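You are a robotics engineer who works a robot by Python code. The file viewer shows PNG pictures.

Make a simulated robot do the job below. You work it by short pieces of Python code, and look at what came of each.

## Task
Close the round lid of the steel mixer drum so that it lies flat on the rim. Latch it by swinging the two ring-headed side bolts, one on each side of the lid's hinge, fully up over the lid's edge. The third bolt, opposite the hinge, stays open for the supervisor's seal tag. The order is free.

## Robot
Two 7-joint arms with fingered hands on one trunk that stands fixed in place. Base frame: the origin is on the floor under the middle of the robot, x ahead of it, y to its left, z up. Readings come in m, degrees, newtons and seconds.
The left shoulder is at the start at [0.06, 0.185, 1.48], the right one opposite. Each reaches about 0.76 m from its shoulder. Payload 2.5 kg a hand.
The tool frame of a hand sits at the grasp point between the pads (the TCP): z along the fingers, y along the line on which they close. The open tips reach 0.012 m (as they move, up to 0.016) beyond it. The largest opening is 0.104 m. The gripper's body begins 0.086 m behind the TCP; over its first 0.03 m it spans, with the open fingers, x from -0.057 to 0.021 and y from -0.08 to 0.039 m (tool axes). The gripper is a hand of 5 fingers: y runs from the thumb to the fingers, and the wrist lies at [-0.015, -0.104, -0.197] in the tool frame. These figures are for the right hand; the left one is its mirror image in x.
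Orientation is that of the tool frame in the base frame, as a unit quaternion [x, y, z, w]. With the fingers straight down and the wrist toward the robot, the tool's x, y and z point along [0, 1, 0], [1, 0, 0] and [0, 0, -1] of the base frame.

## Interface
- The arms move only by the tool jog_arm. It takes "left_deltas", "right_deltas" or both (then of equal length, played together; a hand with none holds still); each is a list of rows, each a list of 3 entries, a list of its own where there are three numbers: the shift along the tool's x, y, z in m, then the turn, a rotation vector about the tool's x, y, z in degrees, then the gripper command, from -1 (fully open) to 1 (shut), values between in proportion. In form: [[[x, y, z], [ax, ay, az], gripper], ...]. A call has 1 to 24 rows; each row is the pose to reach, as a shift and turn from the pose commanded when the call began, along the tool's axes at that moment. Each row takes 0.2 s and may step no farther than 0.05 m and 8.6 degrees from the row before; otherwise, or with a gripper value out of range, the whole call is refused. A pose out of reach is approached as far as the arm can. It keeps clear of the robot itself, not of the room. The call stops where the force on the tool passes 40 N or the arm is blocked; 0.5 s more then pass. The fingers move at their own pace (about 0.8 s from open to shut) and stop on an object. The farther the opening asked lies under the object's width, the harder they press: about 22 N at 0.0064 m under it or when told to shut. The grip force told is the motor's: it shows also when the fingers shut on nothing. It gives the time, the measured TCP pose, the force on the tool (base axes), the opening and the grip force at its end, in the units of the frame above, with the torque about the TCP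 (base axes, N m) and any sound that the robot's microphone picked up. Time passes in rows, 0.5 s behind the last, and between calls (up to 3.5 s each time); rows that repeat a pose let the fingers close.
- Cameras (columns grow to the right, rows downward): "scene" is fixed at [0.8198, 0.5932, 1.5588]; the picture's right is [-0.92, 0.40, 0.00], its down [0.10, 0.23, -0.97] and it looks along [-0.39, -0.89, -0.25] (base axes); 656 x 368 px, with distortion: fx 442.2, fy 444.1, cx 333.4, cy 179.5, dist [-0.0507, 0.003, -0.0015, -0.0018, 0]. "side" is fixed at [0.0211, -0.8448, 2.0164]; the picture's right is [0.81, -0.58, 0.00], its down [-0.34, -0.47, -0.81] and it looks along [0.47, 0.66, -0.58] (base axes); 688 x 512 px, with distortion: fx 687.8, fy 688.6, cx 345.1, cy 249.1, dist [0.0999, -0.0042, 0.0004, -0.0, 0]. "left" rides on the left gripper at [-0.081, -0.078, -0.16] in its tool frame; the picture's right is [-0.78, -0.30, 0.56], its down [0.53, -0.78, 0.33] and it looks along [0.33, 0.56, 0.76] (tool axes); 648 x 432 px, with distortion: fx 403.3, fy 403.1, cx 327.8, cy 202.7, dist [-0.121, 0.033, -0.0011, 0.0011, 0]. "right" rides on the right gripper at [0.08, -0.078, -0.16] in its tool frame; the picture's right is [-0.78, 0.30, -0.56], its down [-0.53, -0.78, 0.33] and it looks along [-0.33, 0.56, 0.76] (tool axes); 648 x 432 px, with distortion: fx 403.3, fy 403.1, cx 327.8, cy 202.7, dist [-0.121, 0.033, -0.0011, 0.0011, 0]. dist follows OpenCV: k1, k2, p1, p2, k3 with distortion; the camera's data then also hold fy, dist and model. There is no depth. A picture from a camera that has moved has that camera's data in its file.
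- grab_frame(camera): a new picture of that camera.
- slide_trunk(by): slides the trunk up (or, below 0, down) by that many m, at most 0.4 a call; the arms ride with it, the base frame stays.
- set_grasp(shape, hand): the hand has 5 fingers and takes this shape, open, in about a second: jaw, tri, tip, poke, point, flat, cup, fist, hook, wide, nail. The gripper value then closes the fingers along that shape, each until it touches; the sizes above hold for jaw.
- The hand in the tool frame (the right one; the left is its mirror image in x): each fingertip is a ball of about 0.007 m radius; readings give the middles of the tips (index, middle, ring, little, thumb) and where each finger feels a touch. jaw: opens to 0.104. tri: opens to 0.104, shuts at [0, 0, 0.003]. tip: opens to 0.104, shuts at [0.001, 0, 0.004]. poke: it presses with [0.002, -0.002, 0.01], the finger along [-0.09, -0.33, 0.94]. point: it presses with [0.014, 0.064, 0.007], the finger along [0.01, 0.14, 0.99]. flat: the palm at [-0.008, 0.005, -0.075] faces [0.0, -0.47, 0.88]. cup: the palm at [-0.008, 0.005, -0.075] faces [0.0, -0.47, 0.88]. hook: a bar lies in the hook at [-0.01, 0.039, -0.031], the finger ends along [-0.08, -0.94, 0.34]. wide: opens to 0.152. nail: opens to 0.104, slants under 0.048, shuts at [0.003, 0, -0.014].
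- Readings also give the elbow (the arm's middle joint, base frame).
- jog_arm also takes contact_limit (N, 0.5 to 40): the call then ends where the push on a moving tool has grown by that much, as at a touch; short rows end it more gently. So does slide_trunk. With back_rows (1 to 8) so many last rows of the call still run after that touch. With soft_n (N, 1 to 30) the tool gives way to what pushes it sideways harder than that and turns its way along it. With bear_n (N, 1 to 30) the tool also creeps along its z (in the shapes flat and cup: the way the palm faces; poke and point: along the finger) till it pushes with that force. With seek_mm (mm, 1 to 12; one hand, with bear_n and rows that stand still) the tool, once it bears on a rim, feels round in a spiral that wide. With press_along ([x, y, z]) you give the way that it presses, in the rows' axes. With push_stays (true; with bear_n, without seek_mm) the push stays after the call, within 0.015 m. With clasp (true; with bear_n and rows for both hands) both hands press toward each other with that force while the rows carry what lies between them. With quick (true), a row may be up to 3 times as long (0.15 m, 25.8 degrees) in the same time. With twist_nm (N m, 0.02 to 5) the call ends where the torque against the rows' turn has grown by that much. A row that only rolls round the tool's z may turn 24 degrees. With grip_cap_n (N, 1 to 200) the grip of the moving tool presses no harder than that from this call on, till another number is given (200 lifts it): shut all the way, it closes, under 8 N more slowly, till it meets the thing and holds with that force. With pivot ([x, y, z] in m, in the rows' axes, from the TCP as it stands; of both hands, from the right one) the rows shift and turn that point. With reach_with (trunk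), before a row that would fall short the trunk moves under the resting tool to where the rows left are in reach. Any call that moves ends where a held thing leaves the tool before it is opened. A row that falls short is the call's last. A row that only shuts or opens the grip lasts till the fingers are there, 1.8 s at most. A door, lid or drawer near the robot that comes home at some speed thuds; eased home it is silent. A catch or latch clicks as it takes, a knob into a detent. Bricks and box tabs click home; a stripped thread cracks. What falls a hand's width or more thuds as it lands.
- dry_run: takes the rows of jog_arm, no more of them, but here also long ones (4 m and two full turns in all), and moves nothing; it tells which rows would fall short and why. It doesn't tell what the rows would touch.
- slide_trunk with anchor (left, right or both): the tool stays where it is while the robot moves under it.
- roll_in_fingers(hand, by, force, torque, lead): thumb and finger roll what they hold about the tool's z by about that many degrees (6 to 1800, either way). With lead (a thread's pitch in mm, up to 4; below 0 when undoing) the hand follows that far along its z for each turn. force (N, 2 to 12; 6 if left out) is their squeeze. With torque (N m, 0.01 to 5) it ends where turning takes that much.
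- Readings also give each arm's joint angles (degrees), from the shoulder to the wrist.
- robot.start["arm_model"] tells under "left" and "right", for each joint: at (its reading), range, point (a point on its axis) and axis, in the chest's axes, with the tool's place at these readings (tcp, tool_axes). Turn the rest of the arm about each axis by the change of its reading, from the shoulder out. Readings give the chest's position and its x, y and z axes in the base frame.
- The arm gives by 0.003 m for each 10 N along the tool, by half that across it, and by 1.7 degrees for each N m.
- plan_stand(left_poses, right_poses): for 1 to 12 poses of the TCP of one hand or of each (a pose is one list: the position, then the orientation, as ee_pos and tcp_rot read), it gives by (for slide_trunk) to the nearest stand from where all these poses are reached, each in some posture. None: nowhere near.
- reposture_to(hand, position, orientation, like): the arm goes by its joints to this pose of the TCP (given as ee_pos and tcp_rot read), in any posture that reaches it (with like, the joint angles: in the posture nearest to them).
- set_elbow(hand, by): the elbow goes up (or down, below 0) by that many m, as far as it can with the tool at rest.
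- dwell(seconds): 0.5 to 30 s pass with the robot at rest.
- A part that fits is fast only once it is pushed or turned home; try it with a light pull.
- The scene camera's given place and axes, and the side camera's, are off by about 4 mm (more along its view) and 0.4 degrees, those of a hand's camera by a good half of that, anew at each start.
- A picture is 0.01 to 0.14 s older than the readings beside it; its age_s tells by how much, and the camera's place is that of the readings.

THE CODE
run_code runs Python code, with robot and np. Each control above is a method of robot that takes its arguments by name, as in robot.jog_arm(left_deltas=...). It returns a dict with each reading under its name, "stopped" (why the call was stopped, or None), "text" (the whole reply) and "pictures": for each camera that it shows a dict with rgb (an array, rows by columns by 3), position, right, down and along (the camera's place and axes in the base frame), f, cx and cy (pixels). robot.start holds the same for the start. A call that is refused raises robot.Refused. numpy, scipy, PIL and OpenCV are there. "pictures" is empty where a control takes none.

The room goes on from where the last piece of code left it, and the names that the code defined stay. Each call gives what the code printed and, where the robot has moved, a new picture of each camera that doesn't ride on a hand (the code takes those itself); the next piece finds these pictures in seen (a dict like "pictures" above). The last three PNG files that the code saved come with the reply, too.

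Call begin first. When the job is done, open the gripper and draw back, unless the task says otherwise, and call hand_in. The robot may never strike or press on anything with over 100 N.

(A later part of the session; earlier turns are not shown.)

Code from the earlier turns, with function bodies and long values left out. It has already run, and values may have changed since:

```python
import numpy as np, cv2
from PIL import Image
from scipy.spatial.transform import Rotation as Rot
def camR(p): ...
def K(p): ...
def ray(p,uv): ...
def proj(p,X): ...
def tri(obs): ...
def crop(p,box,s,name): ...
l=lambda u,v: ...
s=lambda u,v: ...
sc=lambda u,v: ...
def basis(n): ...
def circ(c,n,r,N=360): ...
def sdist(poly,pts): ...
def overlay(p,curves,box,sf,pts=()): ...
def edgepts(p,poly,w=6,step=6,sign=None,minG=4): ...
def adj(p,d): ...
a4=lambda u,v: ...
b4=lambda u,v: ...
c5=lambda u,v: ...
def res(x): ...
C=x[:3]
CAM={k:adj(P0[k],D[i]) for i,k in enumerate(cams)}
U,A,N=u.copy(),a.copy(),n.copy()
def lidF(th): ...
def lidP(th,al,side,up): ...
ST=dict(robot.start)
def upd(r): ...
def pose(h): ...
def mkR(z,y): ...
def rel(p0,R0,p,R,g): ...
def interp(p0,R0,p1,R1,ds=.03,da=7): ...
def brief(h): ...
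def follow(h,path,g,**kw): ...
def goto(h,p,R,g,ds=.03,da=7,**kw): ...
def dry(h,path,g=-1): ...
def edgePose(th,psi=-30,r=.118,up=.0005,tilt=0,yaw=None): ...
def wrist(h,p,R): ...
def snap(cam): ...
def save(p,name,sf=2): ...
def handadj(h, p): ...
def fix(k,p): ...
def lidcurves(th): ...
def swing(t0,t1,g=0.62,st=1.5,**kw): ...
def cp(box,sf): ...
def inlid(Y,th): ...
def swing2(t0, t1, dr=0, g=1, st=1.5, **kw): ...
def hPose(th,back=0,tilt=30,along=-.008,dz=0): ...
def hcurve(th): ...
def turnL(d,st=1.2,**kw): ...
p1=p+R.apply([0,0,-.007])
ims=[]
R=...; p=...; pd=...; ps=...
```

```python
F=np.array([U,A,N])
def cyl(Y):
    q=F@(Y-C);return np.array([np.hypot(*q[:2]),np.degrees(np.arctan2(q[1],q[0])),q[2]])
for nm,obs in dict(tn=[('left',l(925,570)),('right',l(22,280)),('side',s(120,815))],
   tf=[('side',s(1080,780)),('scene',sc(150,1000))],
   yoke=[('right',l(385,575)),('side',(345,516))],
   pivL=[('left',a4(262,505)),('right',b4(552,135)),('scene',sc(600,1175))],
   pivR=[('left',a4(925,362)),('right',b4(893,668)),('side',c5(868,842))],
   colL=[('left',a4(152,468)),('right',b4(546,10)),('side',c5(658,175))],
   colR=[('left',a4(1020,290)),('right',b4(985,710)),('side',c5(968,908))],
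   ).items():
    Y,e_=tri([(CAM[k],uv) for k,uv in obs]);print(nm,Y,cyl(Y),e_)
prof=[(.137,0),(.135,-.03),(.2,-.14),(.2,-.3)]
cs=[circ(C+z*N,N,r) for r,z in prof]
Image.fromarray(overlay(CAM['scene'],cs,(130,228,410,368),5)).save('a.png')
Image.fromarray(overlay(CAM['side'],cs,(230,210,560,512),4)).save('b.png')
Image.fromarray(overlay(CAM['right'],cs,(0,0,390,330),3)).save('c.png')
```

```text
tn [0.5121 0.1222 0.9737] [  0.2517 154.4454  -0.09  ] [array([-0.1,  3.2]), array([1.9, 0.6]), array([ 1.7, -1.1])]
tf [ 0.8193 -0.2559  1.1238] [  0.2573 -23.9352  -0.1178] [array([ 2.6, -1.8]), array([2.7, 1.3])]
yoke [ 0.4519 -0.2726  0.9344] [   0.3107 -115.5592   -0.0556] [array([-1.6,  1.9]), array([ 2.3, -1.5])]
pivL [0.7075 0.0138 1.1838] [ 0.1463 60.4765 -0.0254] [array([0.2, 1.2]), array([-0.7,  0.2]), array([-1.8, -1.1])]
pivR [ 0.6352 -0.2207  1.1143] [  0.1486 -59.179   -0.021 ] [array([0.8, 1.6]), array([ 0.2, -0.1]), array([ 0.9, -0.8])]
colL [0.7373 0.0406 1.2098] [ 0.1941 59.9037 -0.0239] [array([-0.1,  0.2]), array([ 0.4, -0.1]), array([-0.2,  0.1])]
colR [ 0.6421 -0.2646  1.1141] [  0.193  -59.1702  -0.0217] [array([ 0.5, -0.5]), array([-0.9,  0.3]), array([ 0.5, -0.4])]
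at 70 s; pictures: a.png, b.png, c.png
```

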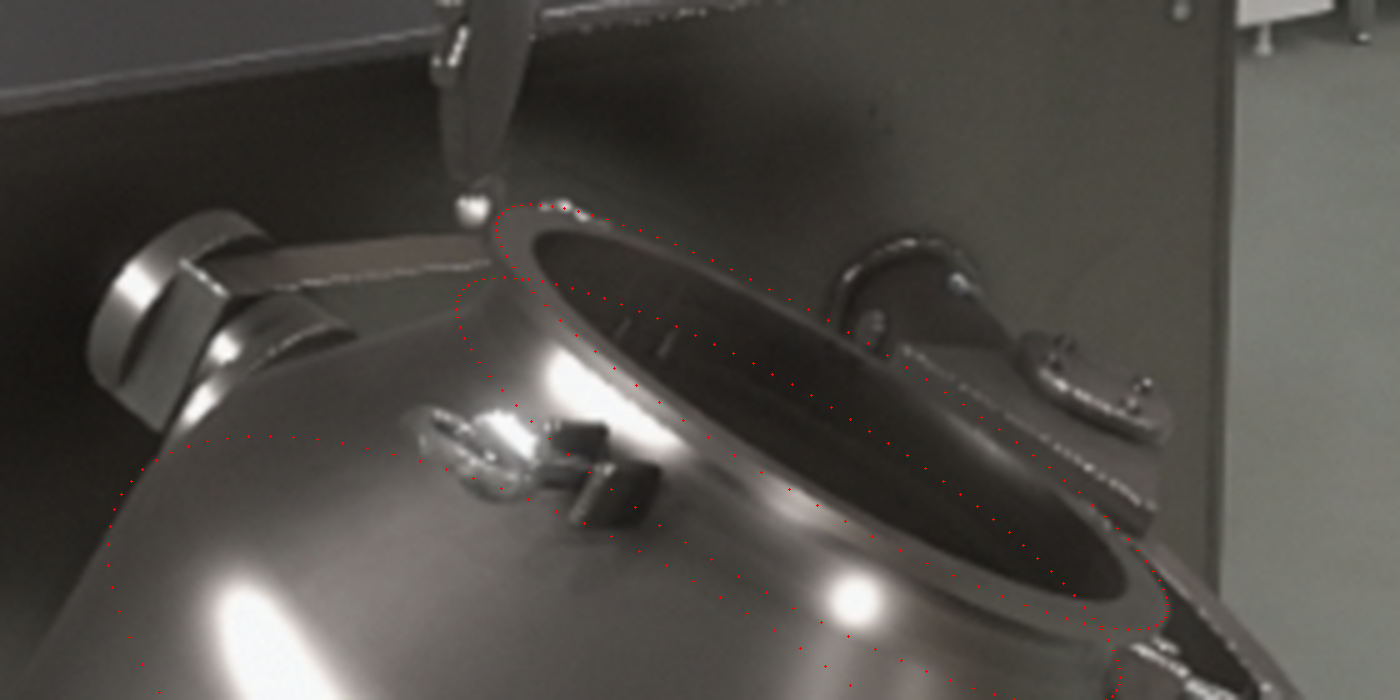

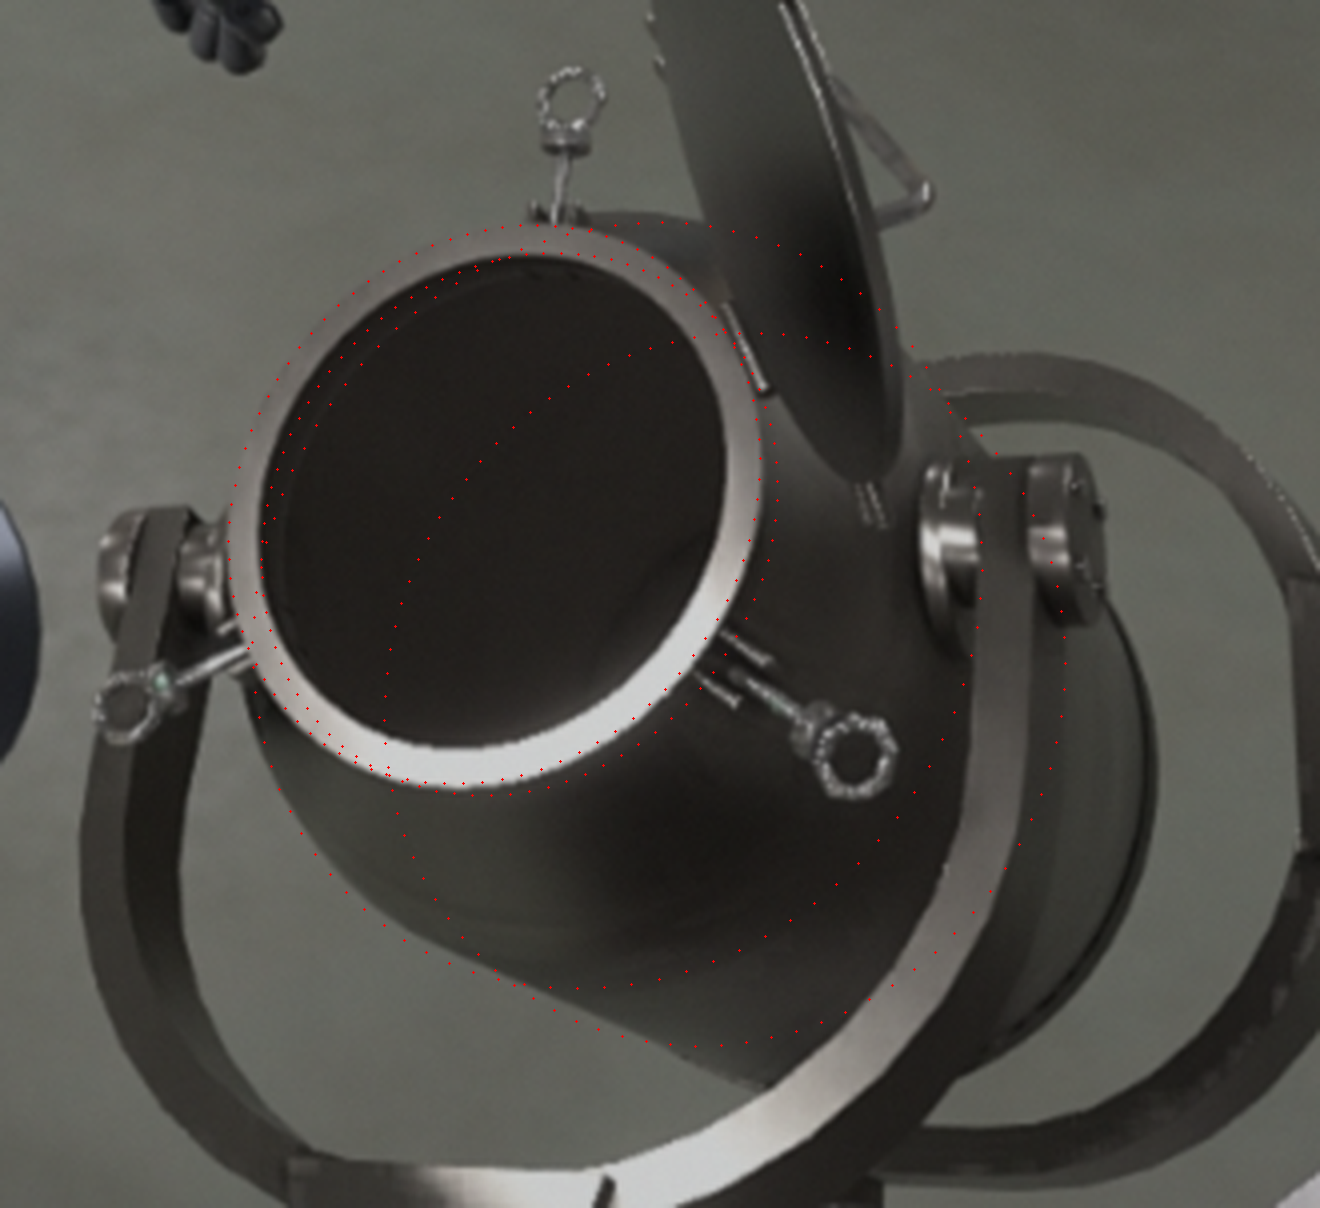

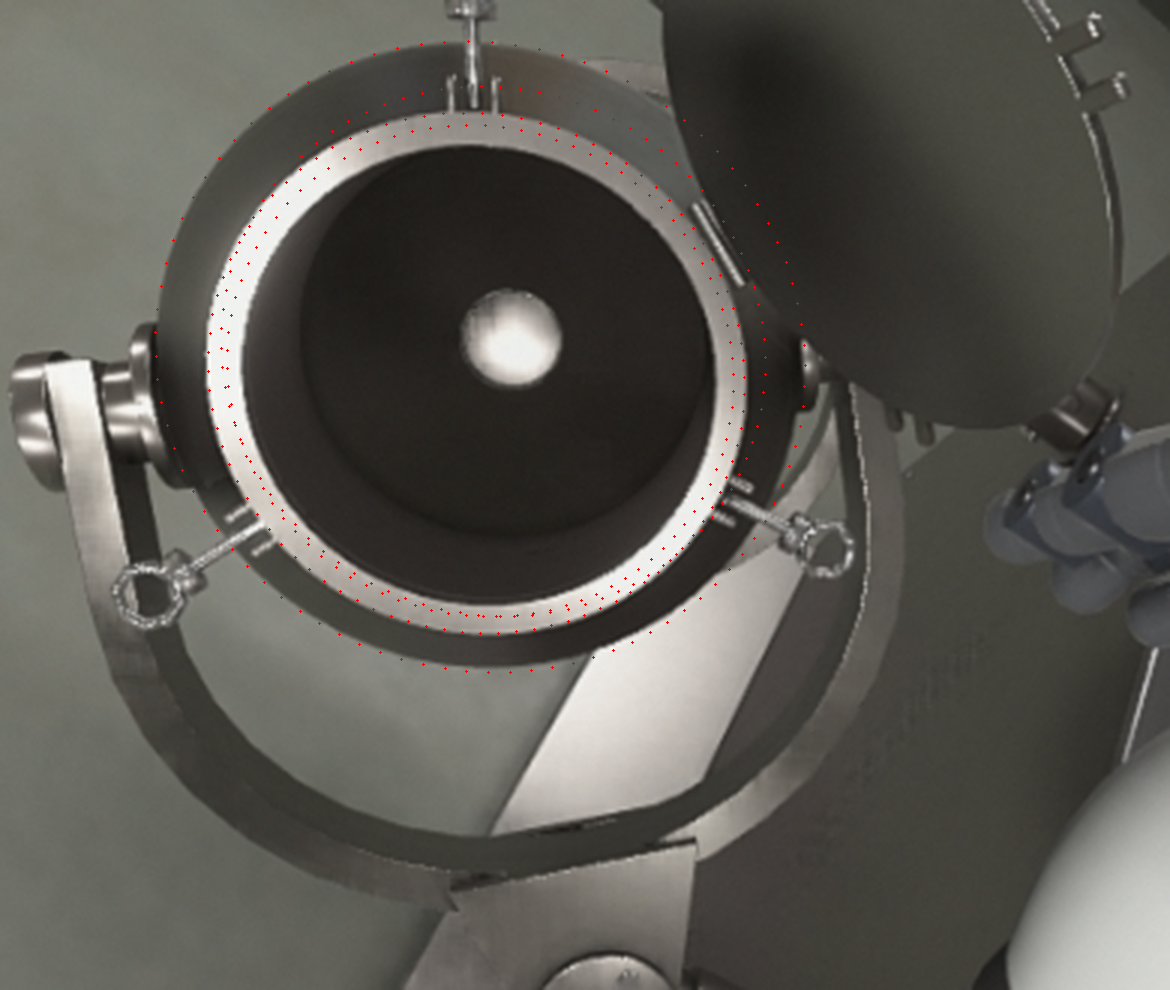

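```python
AM=robot.start['arm_model']
def rodr(ax,t):
    Kx=np.array([[0,-ax[2],ax[1]],[ax[2],0,-ax[0]],[-ax[1],ax[0],0]]);return np.eye(3)+np.sin(t)*Kx+(1-np.cos(t))*Kx@Kx
ARM={h:dict(at=np.radians(AM[h]['at']),rg=np.radians(AM[h]['range']),pt=np.array(AM[h]['point']),ax=np.array([np.array(v)/np.linalg.norm(v) for v in AM[h]['axis']]),tcp=np.array(AM[h]['tcp']),R=np.array(AM[h]['tool_axes']).T) for h in('left','right')}
def fk(h,q,zc):
    m=ARM[h];Rm=np.eye(3);t=np.array([0,0,zc]);pts=[];axs=[]
    for i in range(7):
        pts.append(Rm@m['pt'][i]+t);axs.append(Rm@m['ax'][i])
        Q=rodr(m['ax'][i],q[i]-m['at'][i]);t=t+Rm@(m['pt'][i]-Q@m['pt'][i]);Rm=Rm@Q
    return Rm@m['tcp']+t,Rm@m['R'],np.array(pts),np.array(axs)
def ik(h,p,R,zc,q0,it=60):
    q=q0.copy();rg=ARM[h]['rg'];Rm=R.as_matrix()
    for _ in range(it):
        pp,RR,pts,axs=fk(h,q,zc);e_=np.r_[p-pp,.2*Rot.from_matrix(Rm@RR.T).as_rotvec()]
        if np.linalg.norm(e_)<3e-4 and _>8: break
        J=np.vstack([np.cross(axs,pp-pts).T,.2*axs.T]);Ji=J.T@np.linalg.inv(J@J.T+1e-4*np.eye(6))
        z=-(((q-rg.mean(1))/(rg[:,1]-rg[:,0])*2)**3)*.15
        dq=Ji@e_+(np.eye(7)-Ji@J)@z*(_<it-15);dq*=min(1,.4/np.abs(dq).max());q=np.clip(q+dq,rg[:,0],rg[:,1])
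    return q,np.linalg.norm(e_),np.degrees(np.minimum(q-rg[:,0],rg[:,1]-q).min()),pts
print(fk('left',np.radians(ST['left_joint angles']),ST['chest position'][2])[0],ST['left_ee_pos'])
PR,PZ=.147,-.023
def bF(phi):
    f_=np.radians(phi);return np.cos(f_)*U+np.sin(f_)*A,-np.sin(f_)*U+np.cos(f_)*A
def bP(phi,beta,rho,nu=0,lat=0):
    r_,t_=bF(phi);b=np.radians(beta)
    return C+PR*r_+PZ*N+rho*(np.cos(b)*r_+np.sin(b)*N)+nu*(-np.sin(b)*r_+np.cos(b)*N)+lat*t_
HS=np.array([[.013,.053,-.045,.01],[.012,.04,-.065,.011],[.012,.025,-.085,.014],[.0175,.034,-.027,.009],[.018,.012,-.03,.011],[.018,-.02,-.05,.013],[.01,-.04,-.09,.022],
 [-.01,.027,-.035,.011],[-.01,0,-.028,.01],[-.028,.025,-.04,.011],[-.026,0,-.035,.01],[-.045,.018,-.05,.011],[-.04,0,-.04,.01],[-.01,.025,-.085,.014],[-.045,.018,-.09,.014],[-.04,-.02,-.11,.02],
 [-.015,-.06,-.14,.036],[-.015,-.08,-.165,.04],[-.015,-.104,-.197,.045],[.085,-.083,-.17,.03]])
TIP=np.array([.0138,.0627,-.0005]);FD=np.array([.01,.14,.99])
mir=lambda h:np.array([1 if h=='right' else -1,1,1])
r0,t0=bF(-115);ydir=r0*np.cos(np.radians(12))+N*np.sin(np.radians(12))
YK=[np.r_[C-.11*N+t0*.245*np.cos(w)+ydir*(.08+.245*np.sin(w)),.035] for w in np.linspace(0,np.pi,25)]
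YK+=[np.r_[C-.11*N+t0*sg*rr+ydir*dd,.042] for sg in(-1,1) for rr,dd in((.21,0),(.26,0),(.245,.04))]
YK+=[np.r_[C-.11*N+ydir*dd+t0*ll,.045] for dd in(.36,.41,.46,.5) for ll in(-.04,0,.04)]
YK+=[np.r_[Y_,.006] for Y_ in hcurve(0)]+[np.r_[bP(180,0,rr),.017] for rr in(.02,.045,.068)]
YK=np.array(YK)
PF=np.array([(0,.009),(.138,.009),(.138,-.035),(.2,-.125),(.2,-.5)])
def drumd(P):
    q=(P-C)@F.T;rz=np.c_[np.hypot(q[:,0],q[:,1]),q[:,2]];d=np.full(len(P),9.)
    for a_,b_ in zip(PF[:-1],PF[1:]):
        t=np.clip((rz-a_)@(b_-a_)/((b_-a_)@(b_-a_)),0,1);d=np.minimum(d,np.linalg.norm(rz-a_-np.outer(t,b_-a_),axis=1))
    ins=(rz[:,1]<.009)&(rz[:,0]<np.interp(-rz[:,1],[.035,.125],[.138,.2]));d[ins]*=-1
    return np.minimum(d,(np.linalg.norm(P[:,None]-YK[None,:,:3],axis=2)-YK[:,3]).min(1))
def boltS(phi,beta):
    return np.array([np.r_[bP(phi,beta,.068+.014*np.cos(w),0,.014*np.sin(w)),.003] for w in np.linspace(0,2*np.pi,12,endpoint=False)]+[np.r_[bP(phi,beta,.046),.012],np.r_[bP(phi,beta,.025),.005],np.r_[bP(phi,0,0),.022]])
BS={(ph,b):boltS(ph,b) for ph in(60,-60) for b in(0,30,60,90)}
def evalR(h,phi,R):
    cd=cb=9;ws=[]
    for b in(0,30,60,90):
        tip=bP(phi,b,.066,-.016 if b==0 else -.012);p=tip-R.apply(TIP*mir(h));S=p+R.apply(HS[:,:3]*mir(h))
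        cd=min(cd,(drumd(S)-HS[:,3]).min());B=BS[phi,b]
        cb=min(cb,(np.linalg.norm(S[:,None]-B[None,:,:3],axis=2)-B[:,3]-HS[:,3:]).min());ws.append(wrist(h,p,R))
    return cd,cb,np.array(ws)
def fingR(h,phi,el,az,roll):
    r_,t_=bF(phi);sg=1 if phi<0 else -1;el,az=np.radians([el,az])
    d=np.cos(el)*(np.cos(az)*sg*t_+np.sin(az)*r_)-np.sin(el)*N
    R=mkR(d,N)*Rot.from_rotvec([0,0,np.radians(roll)]);return R*Rot.from_rotvec([np.radians(8),0,0])
RES={}
for h,phi in(('right',-60),('left',60)):
    out=[];sh=np.array([.06,-.185 if h=='right' else .185])
    for el in(0,10,20,30):
      for az in(-40,-25,-10,5,20):
        for roll in range(-180,180,20):
            R=fingR(h,phi,el,az,roll);cd,cb,ws=evalR(h,phi,R);reach=np.linalg.norm(ws[:,:2]-sh,axis=1).max()
            if cd>.012 and cb>.003 and reach<.5: out.append((el,az,roll,cd,cb,reach,*ws[0]))
    RES[h]=np.array(out);print(h,len(out));print(RES[h].round(3))
```

```text
[ 0.5105 -0.0832  1.2342] [0.5101, -0.0836, 1.2348]
right 65
[[   0.     -25.     160.       0.014    0.007    0.377    0.403   -0.342    1.061]
 [   0.     -10.    -180.       0.025    0.007    0.366    0.398   -0.327    1.081]
 [   0.     -10.    -160.       0.018    0.007    0.398    0.41    -0.374    1.087]
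 [   0.     -10.     160.       0.016    0.007    0.35     0.396   -0.282    1.062]
 [   0.       5.    -160.       0.025    0.008    0.362    0.396   -0.319    1.083]
 [   0.       5.    -140.       0.027    0.009    0.391    0.408   -0.364    1.068]
 [  10.     -40.    -180.       0.017    0.006    0.438    0.433   -0.414    1.142]
 [  10.     -40.    -160.       0.016    0.005    0.481    0.462   -0.448    1.162]
 [  10.     -40.     160.       0.017    0.005    0.406    0.414   -0.384    1.109]
 [  10.     -25.    -180.       0.024    0.005    0.397    0.411   -0.371    1.13 ]
 [  10.     -25.    -160.       0.022    0.006    0.436    0.432   -0.412    1.144]
 [  10.     -25.    -140.       0.016    0.006    0.482    0.461   -0.452    1.141]
 [  10.     -25.     140.       0.024    0.007    0.356    0.396   -0.302    1.065]
 [  10.     -25.     160.       0.025    0.006    0.369    0.398   -0.332    1.103]
 [  10.     -10.    -180.       0.024    0.006    0.365    0.398   -0.322    1.125]
 [  10.     -10.    -160.       0.031    0.005    0.396    0.41    -0.369    1.132]
 [  10.     -10.    -140.       0.023    0.007    0.434    0.429   -0.413    1.123]
 [  10.     -10.    -120.       0.015    0.01     0.474    0.453   -0.449    1.1  ]
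 [  10.     -10.     160.       0.012    0.006    0.346    0.393   -0.278    1.105]
 [  10.       5.    -160.       0.026    0.006    0.364    0.398   -0.321    1.128]
 [  10.       5.    -140.       0.034    0.007    0.392    0.407   -0.366    1.111]
 [  10.       5.    -120.       0.019    0.01     0.423    0.423   -0.402    1.082]
 [  10.      20.    -140.       0.026    0.008    0.359    0.395   -0.314    1.108]
 [  20.     -40.    -180.       0.023    0.007    0.427    0.433   -0.393    1.182]
 [  20.     -40.    -160.       0.023    0.005    0.469    0.462   -0.426    1.201]
 [  20.     -40.     140.       0.017    0.006    0.377    0.401   -0.345    1.104]
 [  20.     -40.     160.       0.023    0.007    0.395    0.411   -0.365    1.148]
 [  20.     -25.    -180.       0.03     0.006    0.394    0.415   -0.356    1.172]
 [  20.     -25.    -160.       0.029    0.005    0.433    0.437   -0.398    1.186]
 [  20.     -25.    -140.       0.028    0.005    0.476    0.463   -0.439    1.183]
 [  20.     -25.     120.       0.017    0.008    0.349    0.397   -0.276    1.058]
 [  20.     -25.     140.       0.027    0.007    0.35     0.393   -0.292    1.104]
 [  20.     -25.     160.       0.026    0.007    0.365    0.4     -0.319    1.144]
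 [  20.     -10.    -180.       0.021    0.007    0.369    0.405   -0.316    1.169]
 [  20.     -10.    -160.       0.037    0.005    0.4      0.418   -0.362    1.176]
 [  20.     -10.    -140.       0.034    0.006    0.436    0.435   -0.407    1.166]
 [  20.     -10.    -120.       0.023    0.007    0.472    0.454   -0.444    1.141]
 [  20.       5.    -160.       0.029    0.006    0.373    0.407   -0.323    1.172]
 [  20.       5.    -140.       0.037    0.005    0.398    0.414   -0.368    1.155]
 [  20.       5.    -120.       0.024    0.007    0.425    0.425   -0.404    1.124]
 [  20.      20.    -160.       0.022    0.006    0.358    0.404   -0.282    1.174]
 [  20.      20.    -140.       0.042    0.007    0.369    0.402   -0.324    1.15 ]
 [  20.      20.    -120.       0.017    0.008    0.385    0.404   -0.357    1.114]
 [  30.     -40.    -180.       0.03     0.008    0.42     0.439   -0.368    1.218]
 [  30.     -40.    -160.       0.03     0.007    0.462    0.468   -0.401    1.238]
 [  30.     -40.     140.       0.03     0.007    0.368    0.4     -0.326    1.14 ]
 [  30.     -40.     160.       0.03     0.008    0.388    0.415   -0.342    1.184]
 [  30.     -25.    -180.       0.032    0.008    0.397    0.426   -0.339    1.212]
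 [  30.     -25.    -160.       0.035    0.006    0.435    0.448   -0.38     1.226]
 [  30.     -25.    -140.       0.034    0.005    0.476    0.472   -0.422    1.222]
 [  30.     -25.     120.       0.027    0.007    0.344    0.394   -0.267    1.095]
 [  30.     -25.     140.       0.024    0.007    0.35     0.397   -0.278    1.143]
 [  30.     -25.     160.       0.02     0.008    0.368    0.408   -0.303    1.183]
 [  30.     -10.    -180.       0.018    0.008    0.38     0.42    -0.307    1.211]
 [  30.     -10.    -160.       0.037    0.007    0.409    0.433   -0.354    1.217]
 [  30.     -10.    -140.       0.037    0.005    0.443    0.448   -0.399    1.207]
 [  30.     -10.    -120.       0.028    0.006    0.475    0.462   -0.438    1.181]
 [  30.     -10.    -100.       0.013    0.009    0.5      0.474   -0.466    1.142]
 [  30.       5.    -160.       0.031    0.007    0.389    0.424   -0.324    1.213]
 [  30.       5.    -140.       0.04     0.005    0.412    0.428   -0.369    1.196]
 [  30.       5.    -120.       0.028    0.006    0.434    0.434   -0.406    1.164]
 [  30.       5.    -100.       0.014    0.009    0.451    0.439   -0.429    1.121]
 [  30.      20.    -160.       0.028    0.007    0.376    0.421   -0.292    1.214]
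 [  30.      20.    -140.       0.044    0.006    0.386    0.416   -0.335    1.19 ]
 [  30.      20.    -120.       0.031    0.006    0.397    0.413   -0.366    1.153]]
left 16
[[   0.     -10.    -160.       0.016    0.007    0.489    0.549    0.206    1.219]
 [  10.     -25.    -140.       0.024    0.007    0.499    0.558    0.217    1.232]
 [  10.     -10.    -160.       0.012    0.006    0.477    0.537    0.182    1.253]
 [  10.       5.     160.       0.026    0.006    0.499    0.559    0.195    1.294]
 [  10.      20.     140.       0.034    0.008    0.497    0.557    0.203    1.275]
 [  20.     -25.    -160.       0.026    0.007    0.497    0.557    0.184    1.307]
 [  20.     -25.    -140.       0.027    0.007    0.484    0.544    0.191    1.26 ]
 [  20.     -25.    -120.       0.017    0.008    0.487    0.547    0.204    1.213]
 [  20.     -10.    -180.       0.021    0.007    0.496    0.556    0.165    1.325]
 [  20.      20.     160.       0.022    0.006    0.479    0.537    0.141    1.31 ]
 [  30.     -25.    -160.       0.02     0.008    0.491    0.55     0.148    1.329]
 [  30.     -25.    -140.       0.024    0.007    0.475    0.534    0.159    1.284]
 [  30.     -25.    -120.       0.027    0.007    0.473    0.533    0.179    1.239]
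 [  30.     -25.    -100.       0.015    0.008    0.488    0.547    0.204    1.2  ]
 [  30.     -10.    -180.       0.018    0.008    0.5      0.557    0.13     1.352]
 [  30.      20.     160.       0.028    0.007    0.494    0.549    0.118    1.347]]
at 70 s; pictures: none, as the robot has not moved
```

```python
rng=np.random.default_rng(0)
def tcpAt(h,tip,R): return tip-R.apply(TIP*mir(h))
def armclear(pts):
    S=np.array([pts[3]+(pts[5]-pts[3])*t for t in np.linspace(0,1,6)]);return (drumd(S)-.05).min()
SOL={}
for h,phi,cands in(('right',-60,[(20,-10,-160),(20,-25,-180),(20,-25,160),(20,5,-140),(30,-25,-160)]),('left',60,[(20,-25,-140),(20,20,160),(10,5,160),(10,20,140),(20,-25,-160)])):
  for c_ in cands:
    R=fingR(h,phi,*c_)
    for zc in(1.48,1.38,1.28):
        best=None;rg=ARM[h]['rg']
        for k in range(5):
            q0=np.radians(ST[h+'_joint angles']) if k==0 else rg[:,0]+(rg[:,1]-rg[:,0])*rng.uniform(.2,.8,7)
            mm=999;ok=True;qs=[];cl=9
            for b in(0,45,90):
                q0,er,mg,pts=ik(h,tcpAt(h,bP(phi,b,.066,-.016),R),R,zc,q0)
                if er>1e-3: ok=False;break
                mm=min(mm,mg);qs.append(q0);cl=min(cl,armclear(pts))
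            if ok and(best is None or mm>best[0]): best=(mm,qs,cl,pts[3])
        if best: SOL[h,c_,zc]=best;print(h,c_,zc,round(best[0]),np.degrees(best[1][0]).round(),np.degrees(best[1][2]).round(),round(best[2],3),best[3].round(2))
```

```text
right (20, -10, -160) 1.48 45 [ 27.  32. -25.  47. -38.  30. -95.] [ 14.  51. -32.  88. -44.   5. -72.] 0.132 [ 0.12 -0.39  1.31]
right (20, -10, -160) 1.38 40 [ 21.  25.   6.  74. -98.  42. -49.] [   9.   39.   -2.  104. -114.   33.  -10.] 0.131 [ 0.11 -0.35  1.18]
right (20, -10, -160) 1.28 33 [ 27.  47. -13.  87. -98.  33. -19.] [  24.   60.  -15.  111. -118.   33.   18.] 0.131 [ 0.14 -0.42  1.16]
right (20, -25, -180) 1.48 38 [  51.   44.  -95.   49. -126.  -31.   11.] [ 37.  61. -70.  89. -91. -13. -38.] 0.13 [ 0.15 -0.41  1.37]
right (20, -25, -180) 1.38 39 [ 20.  34.  -7.  75. -91.  32. -72.] [  10.   48.  -12.  105. -118.   27.  -27.] 0.13 [ 0.11 -0.38  1.2 ]
right (20, -25, -180) 1.28 32 [  27.   20.   16.   88. -121.   60.  -57.] [  20.   39.    2.  112. -122.   54.  -24.] 0.122 [ 0.15 -0.36  1.09]
right (20, -25, 160) 1.48 46 [  38.   40.  -73.   51. -118.  -27.  -29.] [ 21.  52. -53.  90. -69. -19. -89.] 0.109 [ 0.13 -0.39  1.32]
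right (20, -25, 160) 1.38 36 [  67.   56. -109.   79.  -71.  -30.  -55.] [ 60.  68. -91. 108. -40. -30. -97.] 0.108 [ 0.16 -0.43  1.32]
right (20, -25, 160) 1.28 22 [  20.   14.   15.   94. -130.   48.  -71.] [  15.   25.    5.  118. -142.   53.  -39.] 0.105 [ 0.14 -0.3   1.05]
right (20, 5, -140) 1.48 36 [ 34.  35. -47.  38.   7.  36. -96.] [ 11.  47. -28.  84.   3.  11. -95.] 0.116 [ 0.11 -0.37  1.29]
right (20, 5, -140) 1.38 43 [  57.   58.  -89.   70. -116.  -27.   57.] [ 43.  71. -67. 101. -74. -15.   8.] 0.116 [ 0.14 -0.43  1.31]
right (20, 5, -140) 1.28 34 [ 23.  34.   2.  85. -99.  37.  -4.] [  16.   46.   -1.  110. -119.   35.   34.] 0.116 [ 0.13 -0.38  1.11]
right (30, -25, -160) 1.48 44 [ 48.  44. -68.  46. -21.  29. -93.] [ 52.  64. -79.  87. -36.   7. -67.] 0.162 [ 0.17 -0.42  1.4 ]
right (30, -25, -160) 1.38 46 [ 32.  38. -12.  68. -96.  49. -46.] [  26.   56.  -22.   98. -100.   39.  -14.] 0.162 [ 0.15 -0.41  1.25]
right (30, -25, -160) 1.28 40 [  40.   25.   11.   78. -120.   75.  -36.] [  37.   49.   -9.  101. -107.   63.   -7.] 0.145 [ 0.18 -0.39  1.15]
left (20, -25, -140) 1.48 11 [ 59.   1.  -2.  13.  87. -35.  -1.] [ 33.  13. -25.  75.  53. -33.  65.] 0.127 [0.22 0.24 1.27]
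left (20, -25, -140) 1.38 34 [ 54.  11. -23.  49.  69. -38.  48.] [ 43.  19. -30.  86.  47. -44.  86.] 0.127 [0.25 0.26 1.2 ]
left (20, -25, -140) 1.28 50 [ 78.  27. -69.  57.  93. -27.  73.] [ 74.  35. -62.  89.  58. -38. 113.] 0.127 [0.28 0.33 1.22]
left (20, 20, 160) 1.48 25 [ 74.  16. -99.  43. -45.   0. -49.] [  90.   25. -118.   82.   -6.  -26.  -71.] 0.136 [0.31 0.28 1.47]
left (20, 20, 160) 1.38 26 [  96.   20. -121.   58.   19.   -4.  -89.] [ 101.   30. -111.   89.   25.  -27.  -99.] 0.136 [0.3  0.3  1.42]
left (20, 20, 160) 1.28 29 [  69.   11.  -32.   60. -135.   49.   -8.] [  78.   25.  -56.   87. -135.   54.   27.] 0.136 [0.31 0.29 1.24]
left (10, 5, 160) 1.48 7 [  66.    2.  -17.    9.  -82.   41. -104.] [  48.   26.  -49.   75. -109.   25.  -33.] 0.148 [0.25 0.29 1.32]
left (10, 5, 160) 1.38 42 [ 71.  21. -63.  44. -65.  29. -65.] [  80.   37.  -84.   83. -107.   17.   -0.] 0.148 [0.28 0.33 1.34]
left (10, 5, 160) 1.28 47 [ 88.  25. -82.  49. -56.  29. -52.] [101.  37. -95.  83. -89.  20.  -2.] 0.148 [0.28 0.33 1.32]
left (10, 20, 140) 1.38 41 [ 65.  18. -49.  43. -64.  30. -51.] [  70.   37.  -72.   83. -112.   13.   22.] 0.141 [0.28 0.33 1.31]
left (10, 20, 140) 1.28 29 [ 83.  26. -76.  50. -51.  24. -36.] [ 113.   35. -118.   84.  -60.   -1.    7.] 0.141 [0.28 0.33 1.36]
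left (20, -25, -160) 1.48 23 [ 64.  10. -56.  25. 110. -30.  48.] [ 56.  29. -62.  77.  58. -29. 114.] 0.149 [0.27 0.3  1.35]
left (20, -25, -160) 1.38 43 [ 69.  20. -57.  47.  88. -36.  80.] [ 63.  30. -54.  84.  59. -44. 118.] 0.149 [0.28 0.31 1.28]
left (20, -25, -160) 1.28 47 [ 91.  24. -84.  50. -72.  35. -91.] [ 97.  35. -87.  82. -98.  36. -52.] 0.149 [0.29 0.33 1.31]
at 70 s; pictures: none, as the robot has not moved
```

```python
p,R=pose('left');goto('left',[.5,.12,1.45],R,-1,ds=.03)
upd(robot.set_grasp(shape='point',hand='right'));print(ST['right_fingertips'])
p,R=pose('right');goto('right',[.48,-.3,1.42],R,-1,ds=.03)
RR=fingR('right',-60,20,-10,-160)
pS=tcpAt('right',bP(-60,0,.085,.2,-.04),RR);print(pS)
p,R=pose('right');print(np.degrees((R.inv()*RR).as_rotvec()))
dry('right',interp(p,R,pS,RR,.04,12))
print(np.degrees(ik('right',pS,RR,1.48,SOL['right',(20,-10,-160),1.48][1][2])[0]))
```

```text
left t 72.4 p [0.5    0.1204 1.4492] F [0.1, -0.2, -0.1] T [0.0, -0.03, 0.01] gap 0.0961 0.0 q [105.9, 73.6, -99.1, 125.3, 44.7, -16.9, 22.3] el [0.1501, 0.4388, 1.5012] stop None
[[0.0134, 0.0629, 0.0002], [-0.0095, -0.0076, -0.0551], [-0.0256, -0.0111, -0.0573], [-0.0381, -0.0099, -0.062], [0.0179, 0.0328, -0.0273]]
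right t 75.7 p [ 0.4818 -0.3005  1.4187] F [0.0, 0.5, -0.4] T [0.0, 0.02, -0.01] gap 0.0002 0.0 q [-13.7, 44.8, 10.5, 110.2, -137.1, -27.1, -148.8] el [0.0312, -0.3784, 1.2913] stop None
[ 0.4739 -0.3324  1.3088]
[ -2.7593  35.7851 167.1303]
every row is in reach
right fingertips at the last pose, as now bent (base frame): [[0.496, -0.323, 1.251], [0.417, -0.339, 1.295], [0.406, -0.328, 1.3], [0.398, -0.318, 1.301], [0.464, -0.344, 1.267]]
[-37.1886  64.7338  20.2157 110.7192 -37.6029  13.5882 -67.2869]
at 76 s; pictures: scene, side
```

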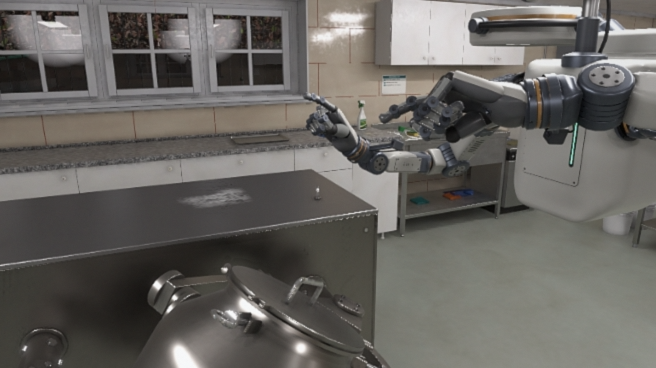

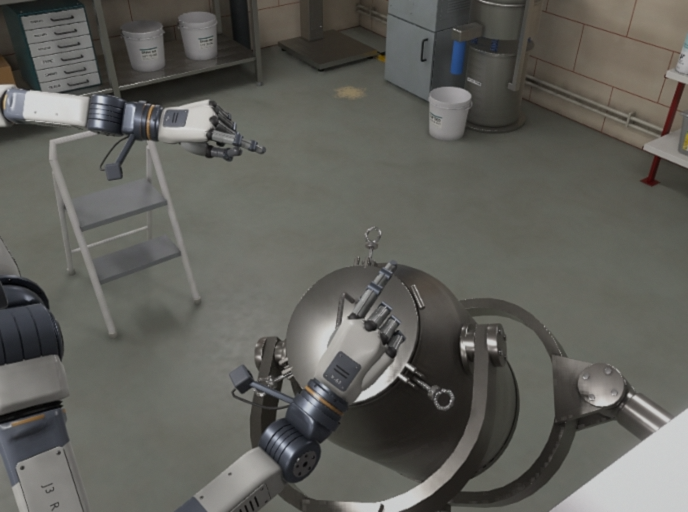

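```python
print(ST['left_fingertips'],ST['left_finger_gap'],ST['left_shape']);print(ST['right_fingertips'])
goto('right',pS,RR,-1,ds=.03,da=6)
print(ST['left_fingertips'],ST['left_finger_gap']);print(ST['right_fingertips'])
pr=fix('right',snap('right'))
def bcurve(phi,b): return [np.array([bP(phi,b,.068+.014*np.cos(w),0,.014*np.sin(w)) for w in np.linspace(0,2*np.pi,24)]),np.array([bP(phi,b,t) for t in np.linspace(0,.05,11)])]
Image.fromarray(overlay(pr,lidcurves(0)+bcurve(-60,0)+bcurve(60,0),(0,0,648,432),2)).save('a.png')
```

```text
[[-0.0137, 0.0617, -0.0006], [0.0094, -0.0071, -0.0574], [0.0241, -0.0094, -0.0633], [0.0371, -0.0097, -0.0675], [-0.0179, 0.0307, -0.0273]] 0.0961 point
[[0.0132, 0.0618, -0.0004], [-0.0106, -0.0072, -0.0567], [-0.0245, -0.0094, -0.0619], [-0.0371, -0.0104, -0.0657], [0.0169, 0.0306, -0.0277]]
right t 82.3 p [ 0.4739 -0.332   1.3081] F [-0.3, -0.7, -0.7] T [-0.04, 0.0, 0.0] gap 0.0002 0.1 q [-4.2, 17.4, 37.9, 110.4, -101.1, 65.7, -39.2] el [0.059, -0.2765, 1.2267] stop None
[[-0.0137, 0.0617, -0.0006], [0.0094, -0.0071, -0.0574], [0.0241, -0.0094, -0.0633], [0.0371, -0.0097, -0.0675], [-0.0179, 0.0307, -0.0273]] 0.0961
[[0.0132, 0.0618, -0.0004], [-0.0106, -0.0072, -0.0567], [-0.0245, -0.0094, -0.0619], [-0.0371, -0.0104, -0.0657], [0.0169, 0.0306, -0.0277]]
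at 82 s; pictures: scene, side, a.png
```

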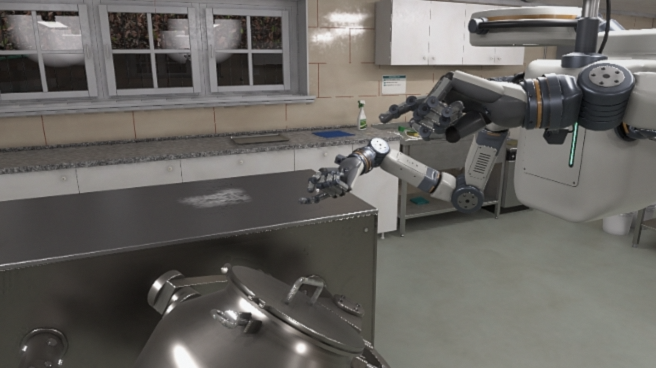

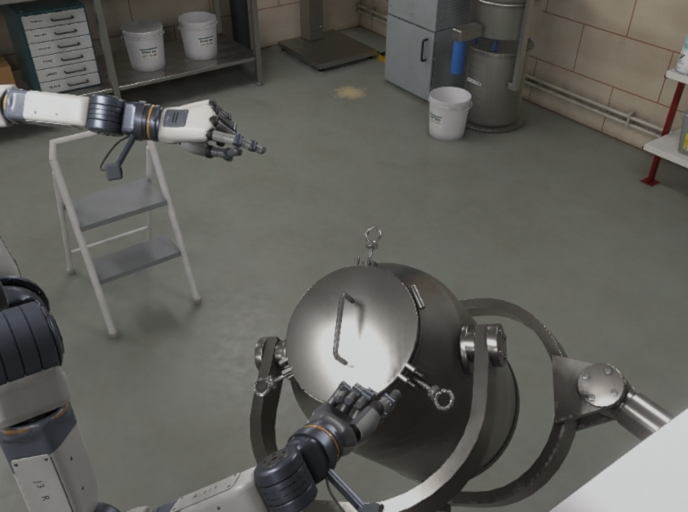

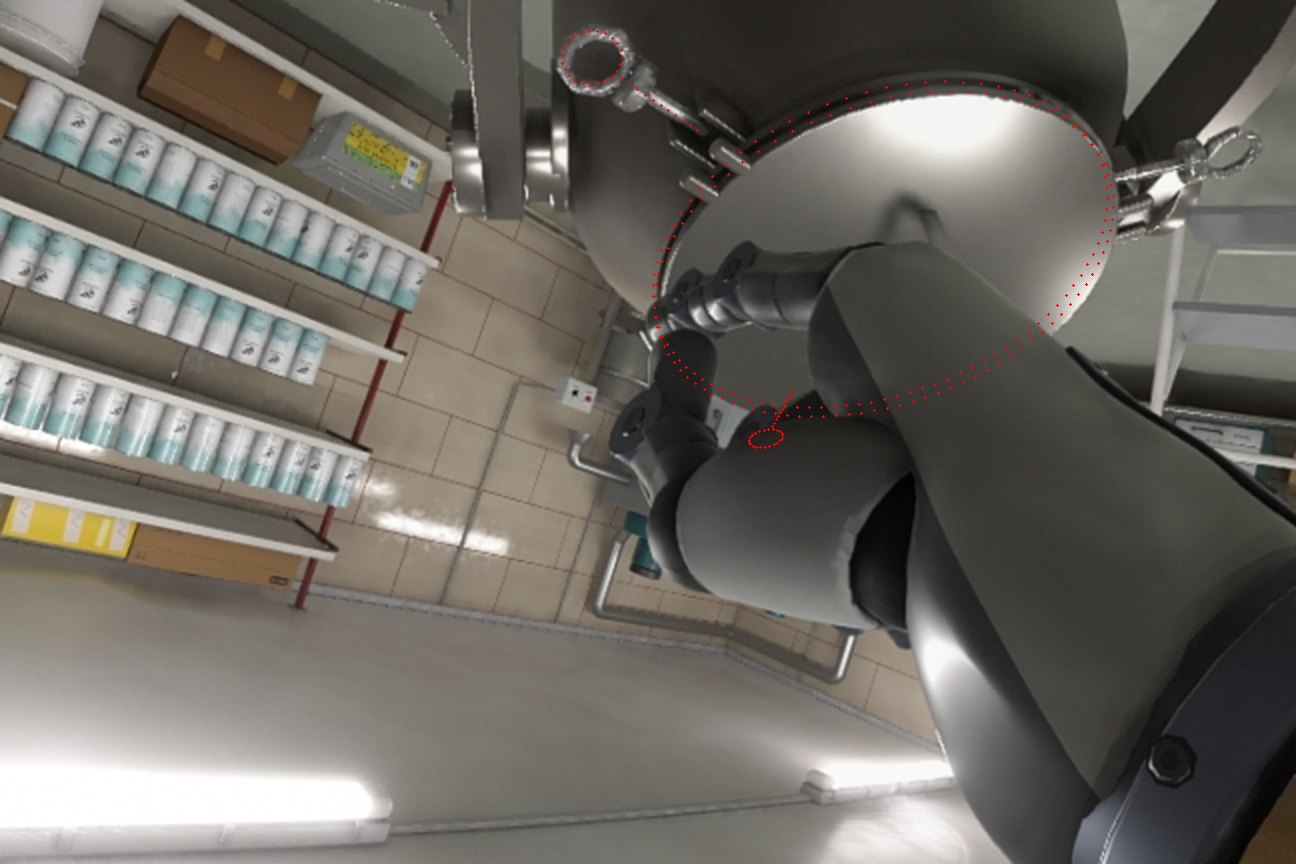

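```python
def clr(h,tip,R,phi=None,b=0):
    p=tcpAt(h,tip,R);S=p+R.apply(HS[:,:3]*mir(h));d=drumd(S)-HS[:,3];return round(d.min(),3),int(d.argmin())
for nu in(.06,.02,0,-.02):
    print(nu,[clr('right',bP(-60,0,.068,nu,lat),RR) for lat in(-.04,-.03,0)])
goto('right',tcpAt('right',bP(-60,0,.068,.06,-.035),RR),RR,-1,ds=.015)
pr1=fix('right',snap('right'))
goto('right',tcpAt('right',bP(-60,0,.068,-.008,-.035),RR),RR,-1,ds=.008,contact_limit=4)
pr=fix('right',snap('right'));pd=fix('side',snap('side'))
def tipW(h): p,R=pose(h);return p+R.apply(ST[h+'_fingertips'][0])
Image.fromarray(overlay(pr1,lidcurves(0)+bcurve(-60,0),(200,40,500,260),4)).save('a.png')
Image.fromarray(overlay(pr,lidcurves(0)+bcurve(-60,0),(200,40,500,260),4,pts=[tipW('right')])).save('b.png')
Image.fromarray(overlay(pd,bcurve(-60,0),(340,330,500,490),6,pts=[tipW('right')])).save('c.png')
```

```text
0.06 [(np.float64(0.086), 0), (np.float64(0.088), 0), (np.float64(0.09), 0)]
0.02 [(np.float64(0.053), 0), (np.float64(0.056), 0), (np.float64(0.061), 9)]
0 [(np.float64(0.039), 0), (np.float64(0.042), 0), (np.float64(0.046), 0)]
-0.02 [(np.float64(0.028), 0), (np.float64(0.031), 0), (np.float64(0.033), 0)]
right t 84.7 p [ 0.557  -0.3037  1.1985] F [0.1, -0.9, 0.4] T [-0.05, 0.01, -0.03] gap 0.0002 0.1 q [8.2, 13.3, 25.4, 79.6, -100.0, 53.4, -63.2] el [0.1125, -0.2545, 1.2238] stop None
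right t 87.9 p [ 0.5962 -0.2995  1.1454] F [0.0, 0.4, -0.1] T [0.02, 0.01, 0.05] gap 0.0002 0.1 q [19.8, 12.3, 25.1, 53.8, -93.4, 50.9, -83.1] el [0.1638, -0.2513, 1.2416] stop None
at 88 s; pictures: scene, side, a.png, b.png, c.png
```

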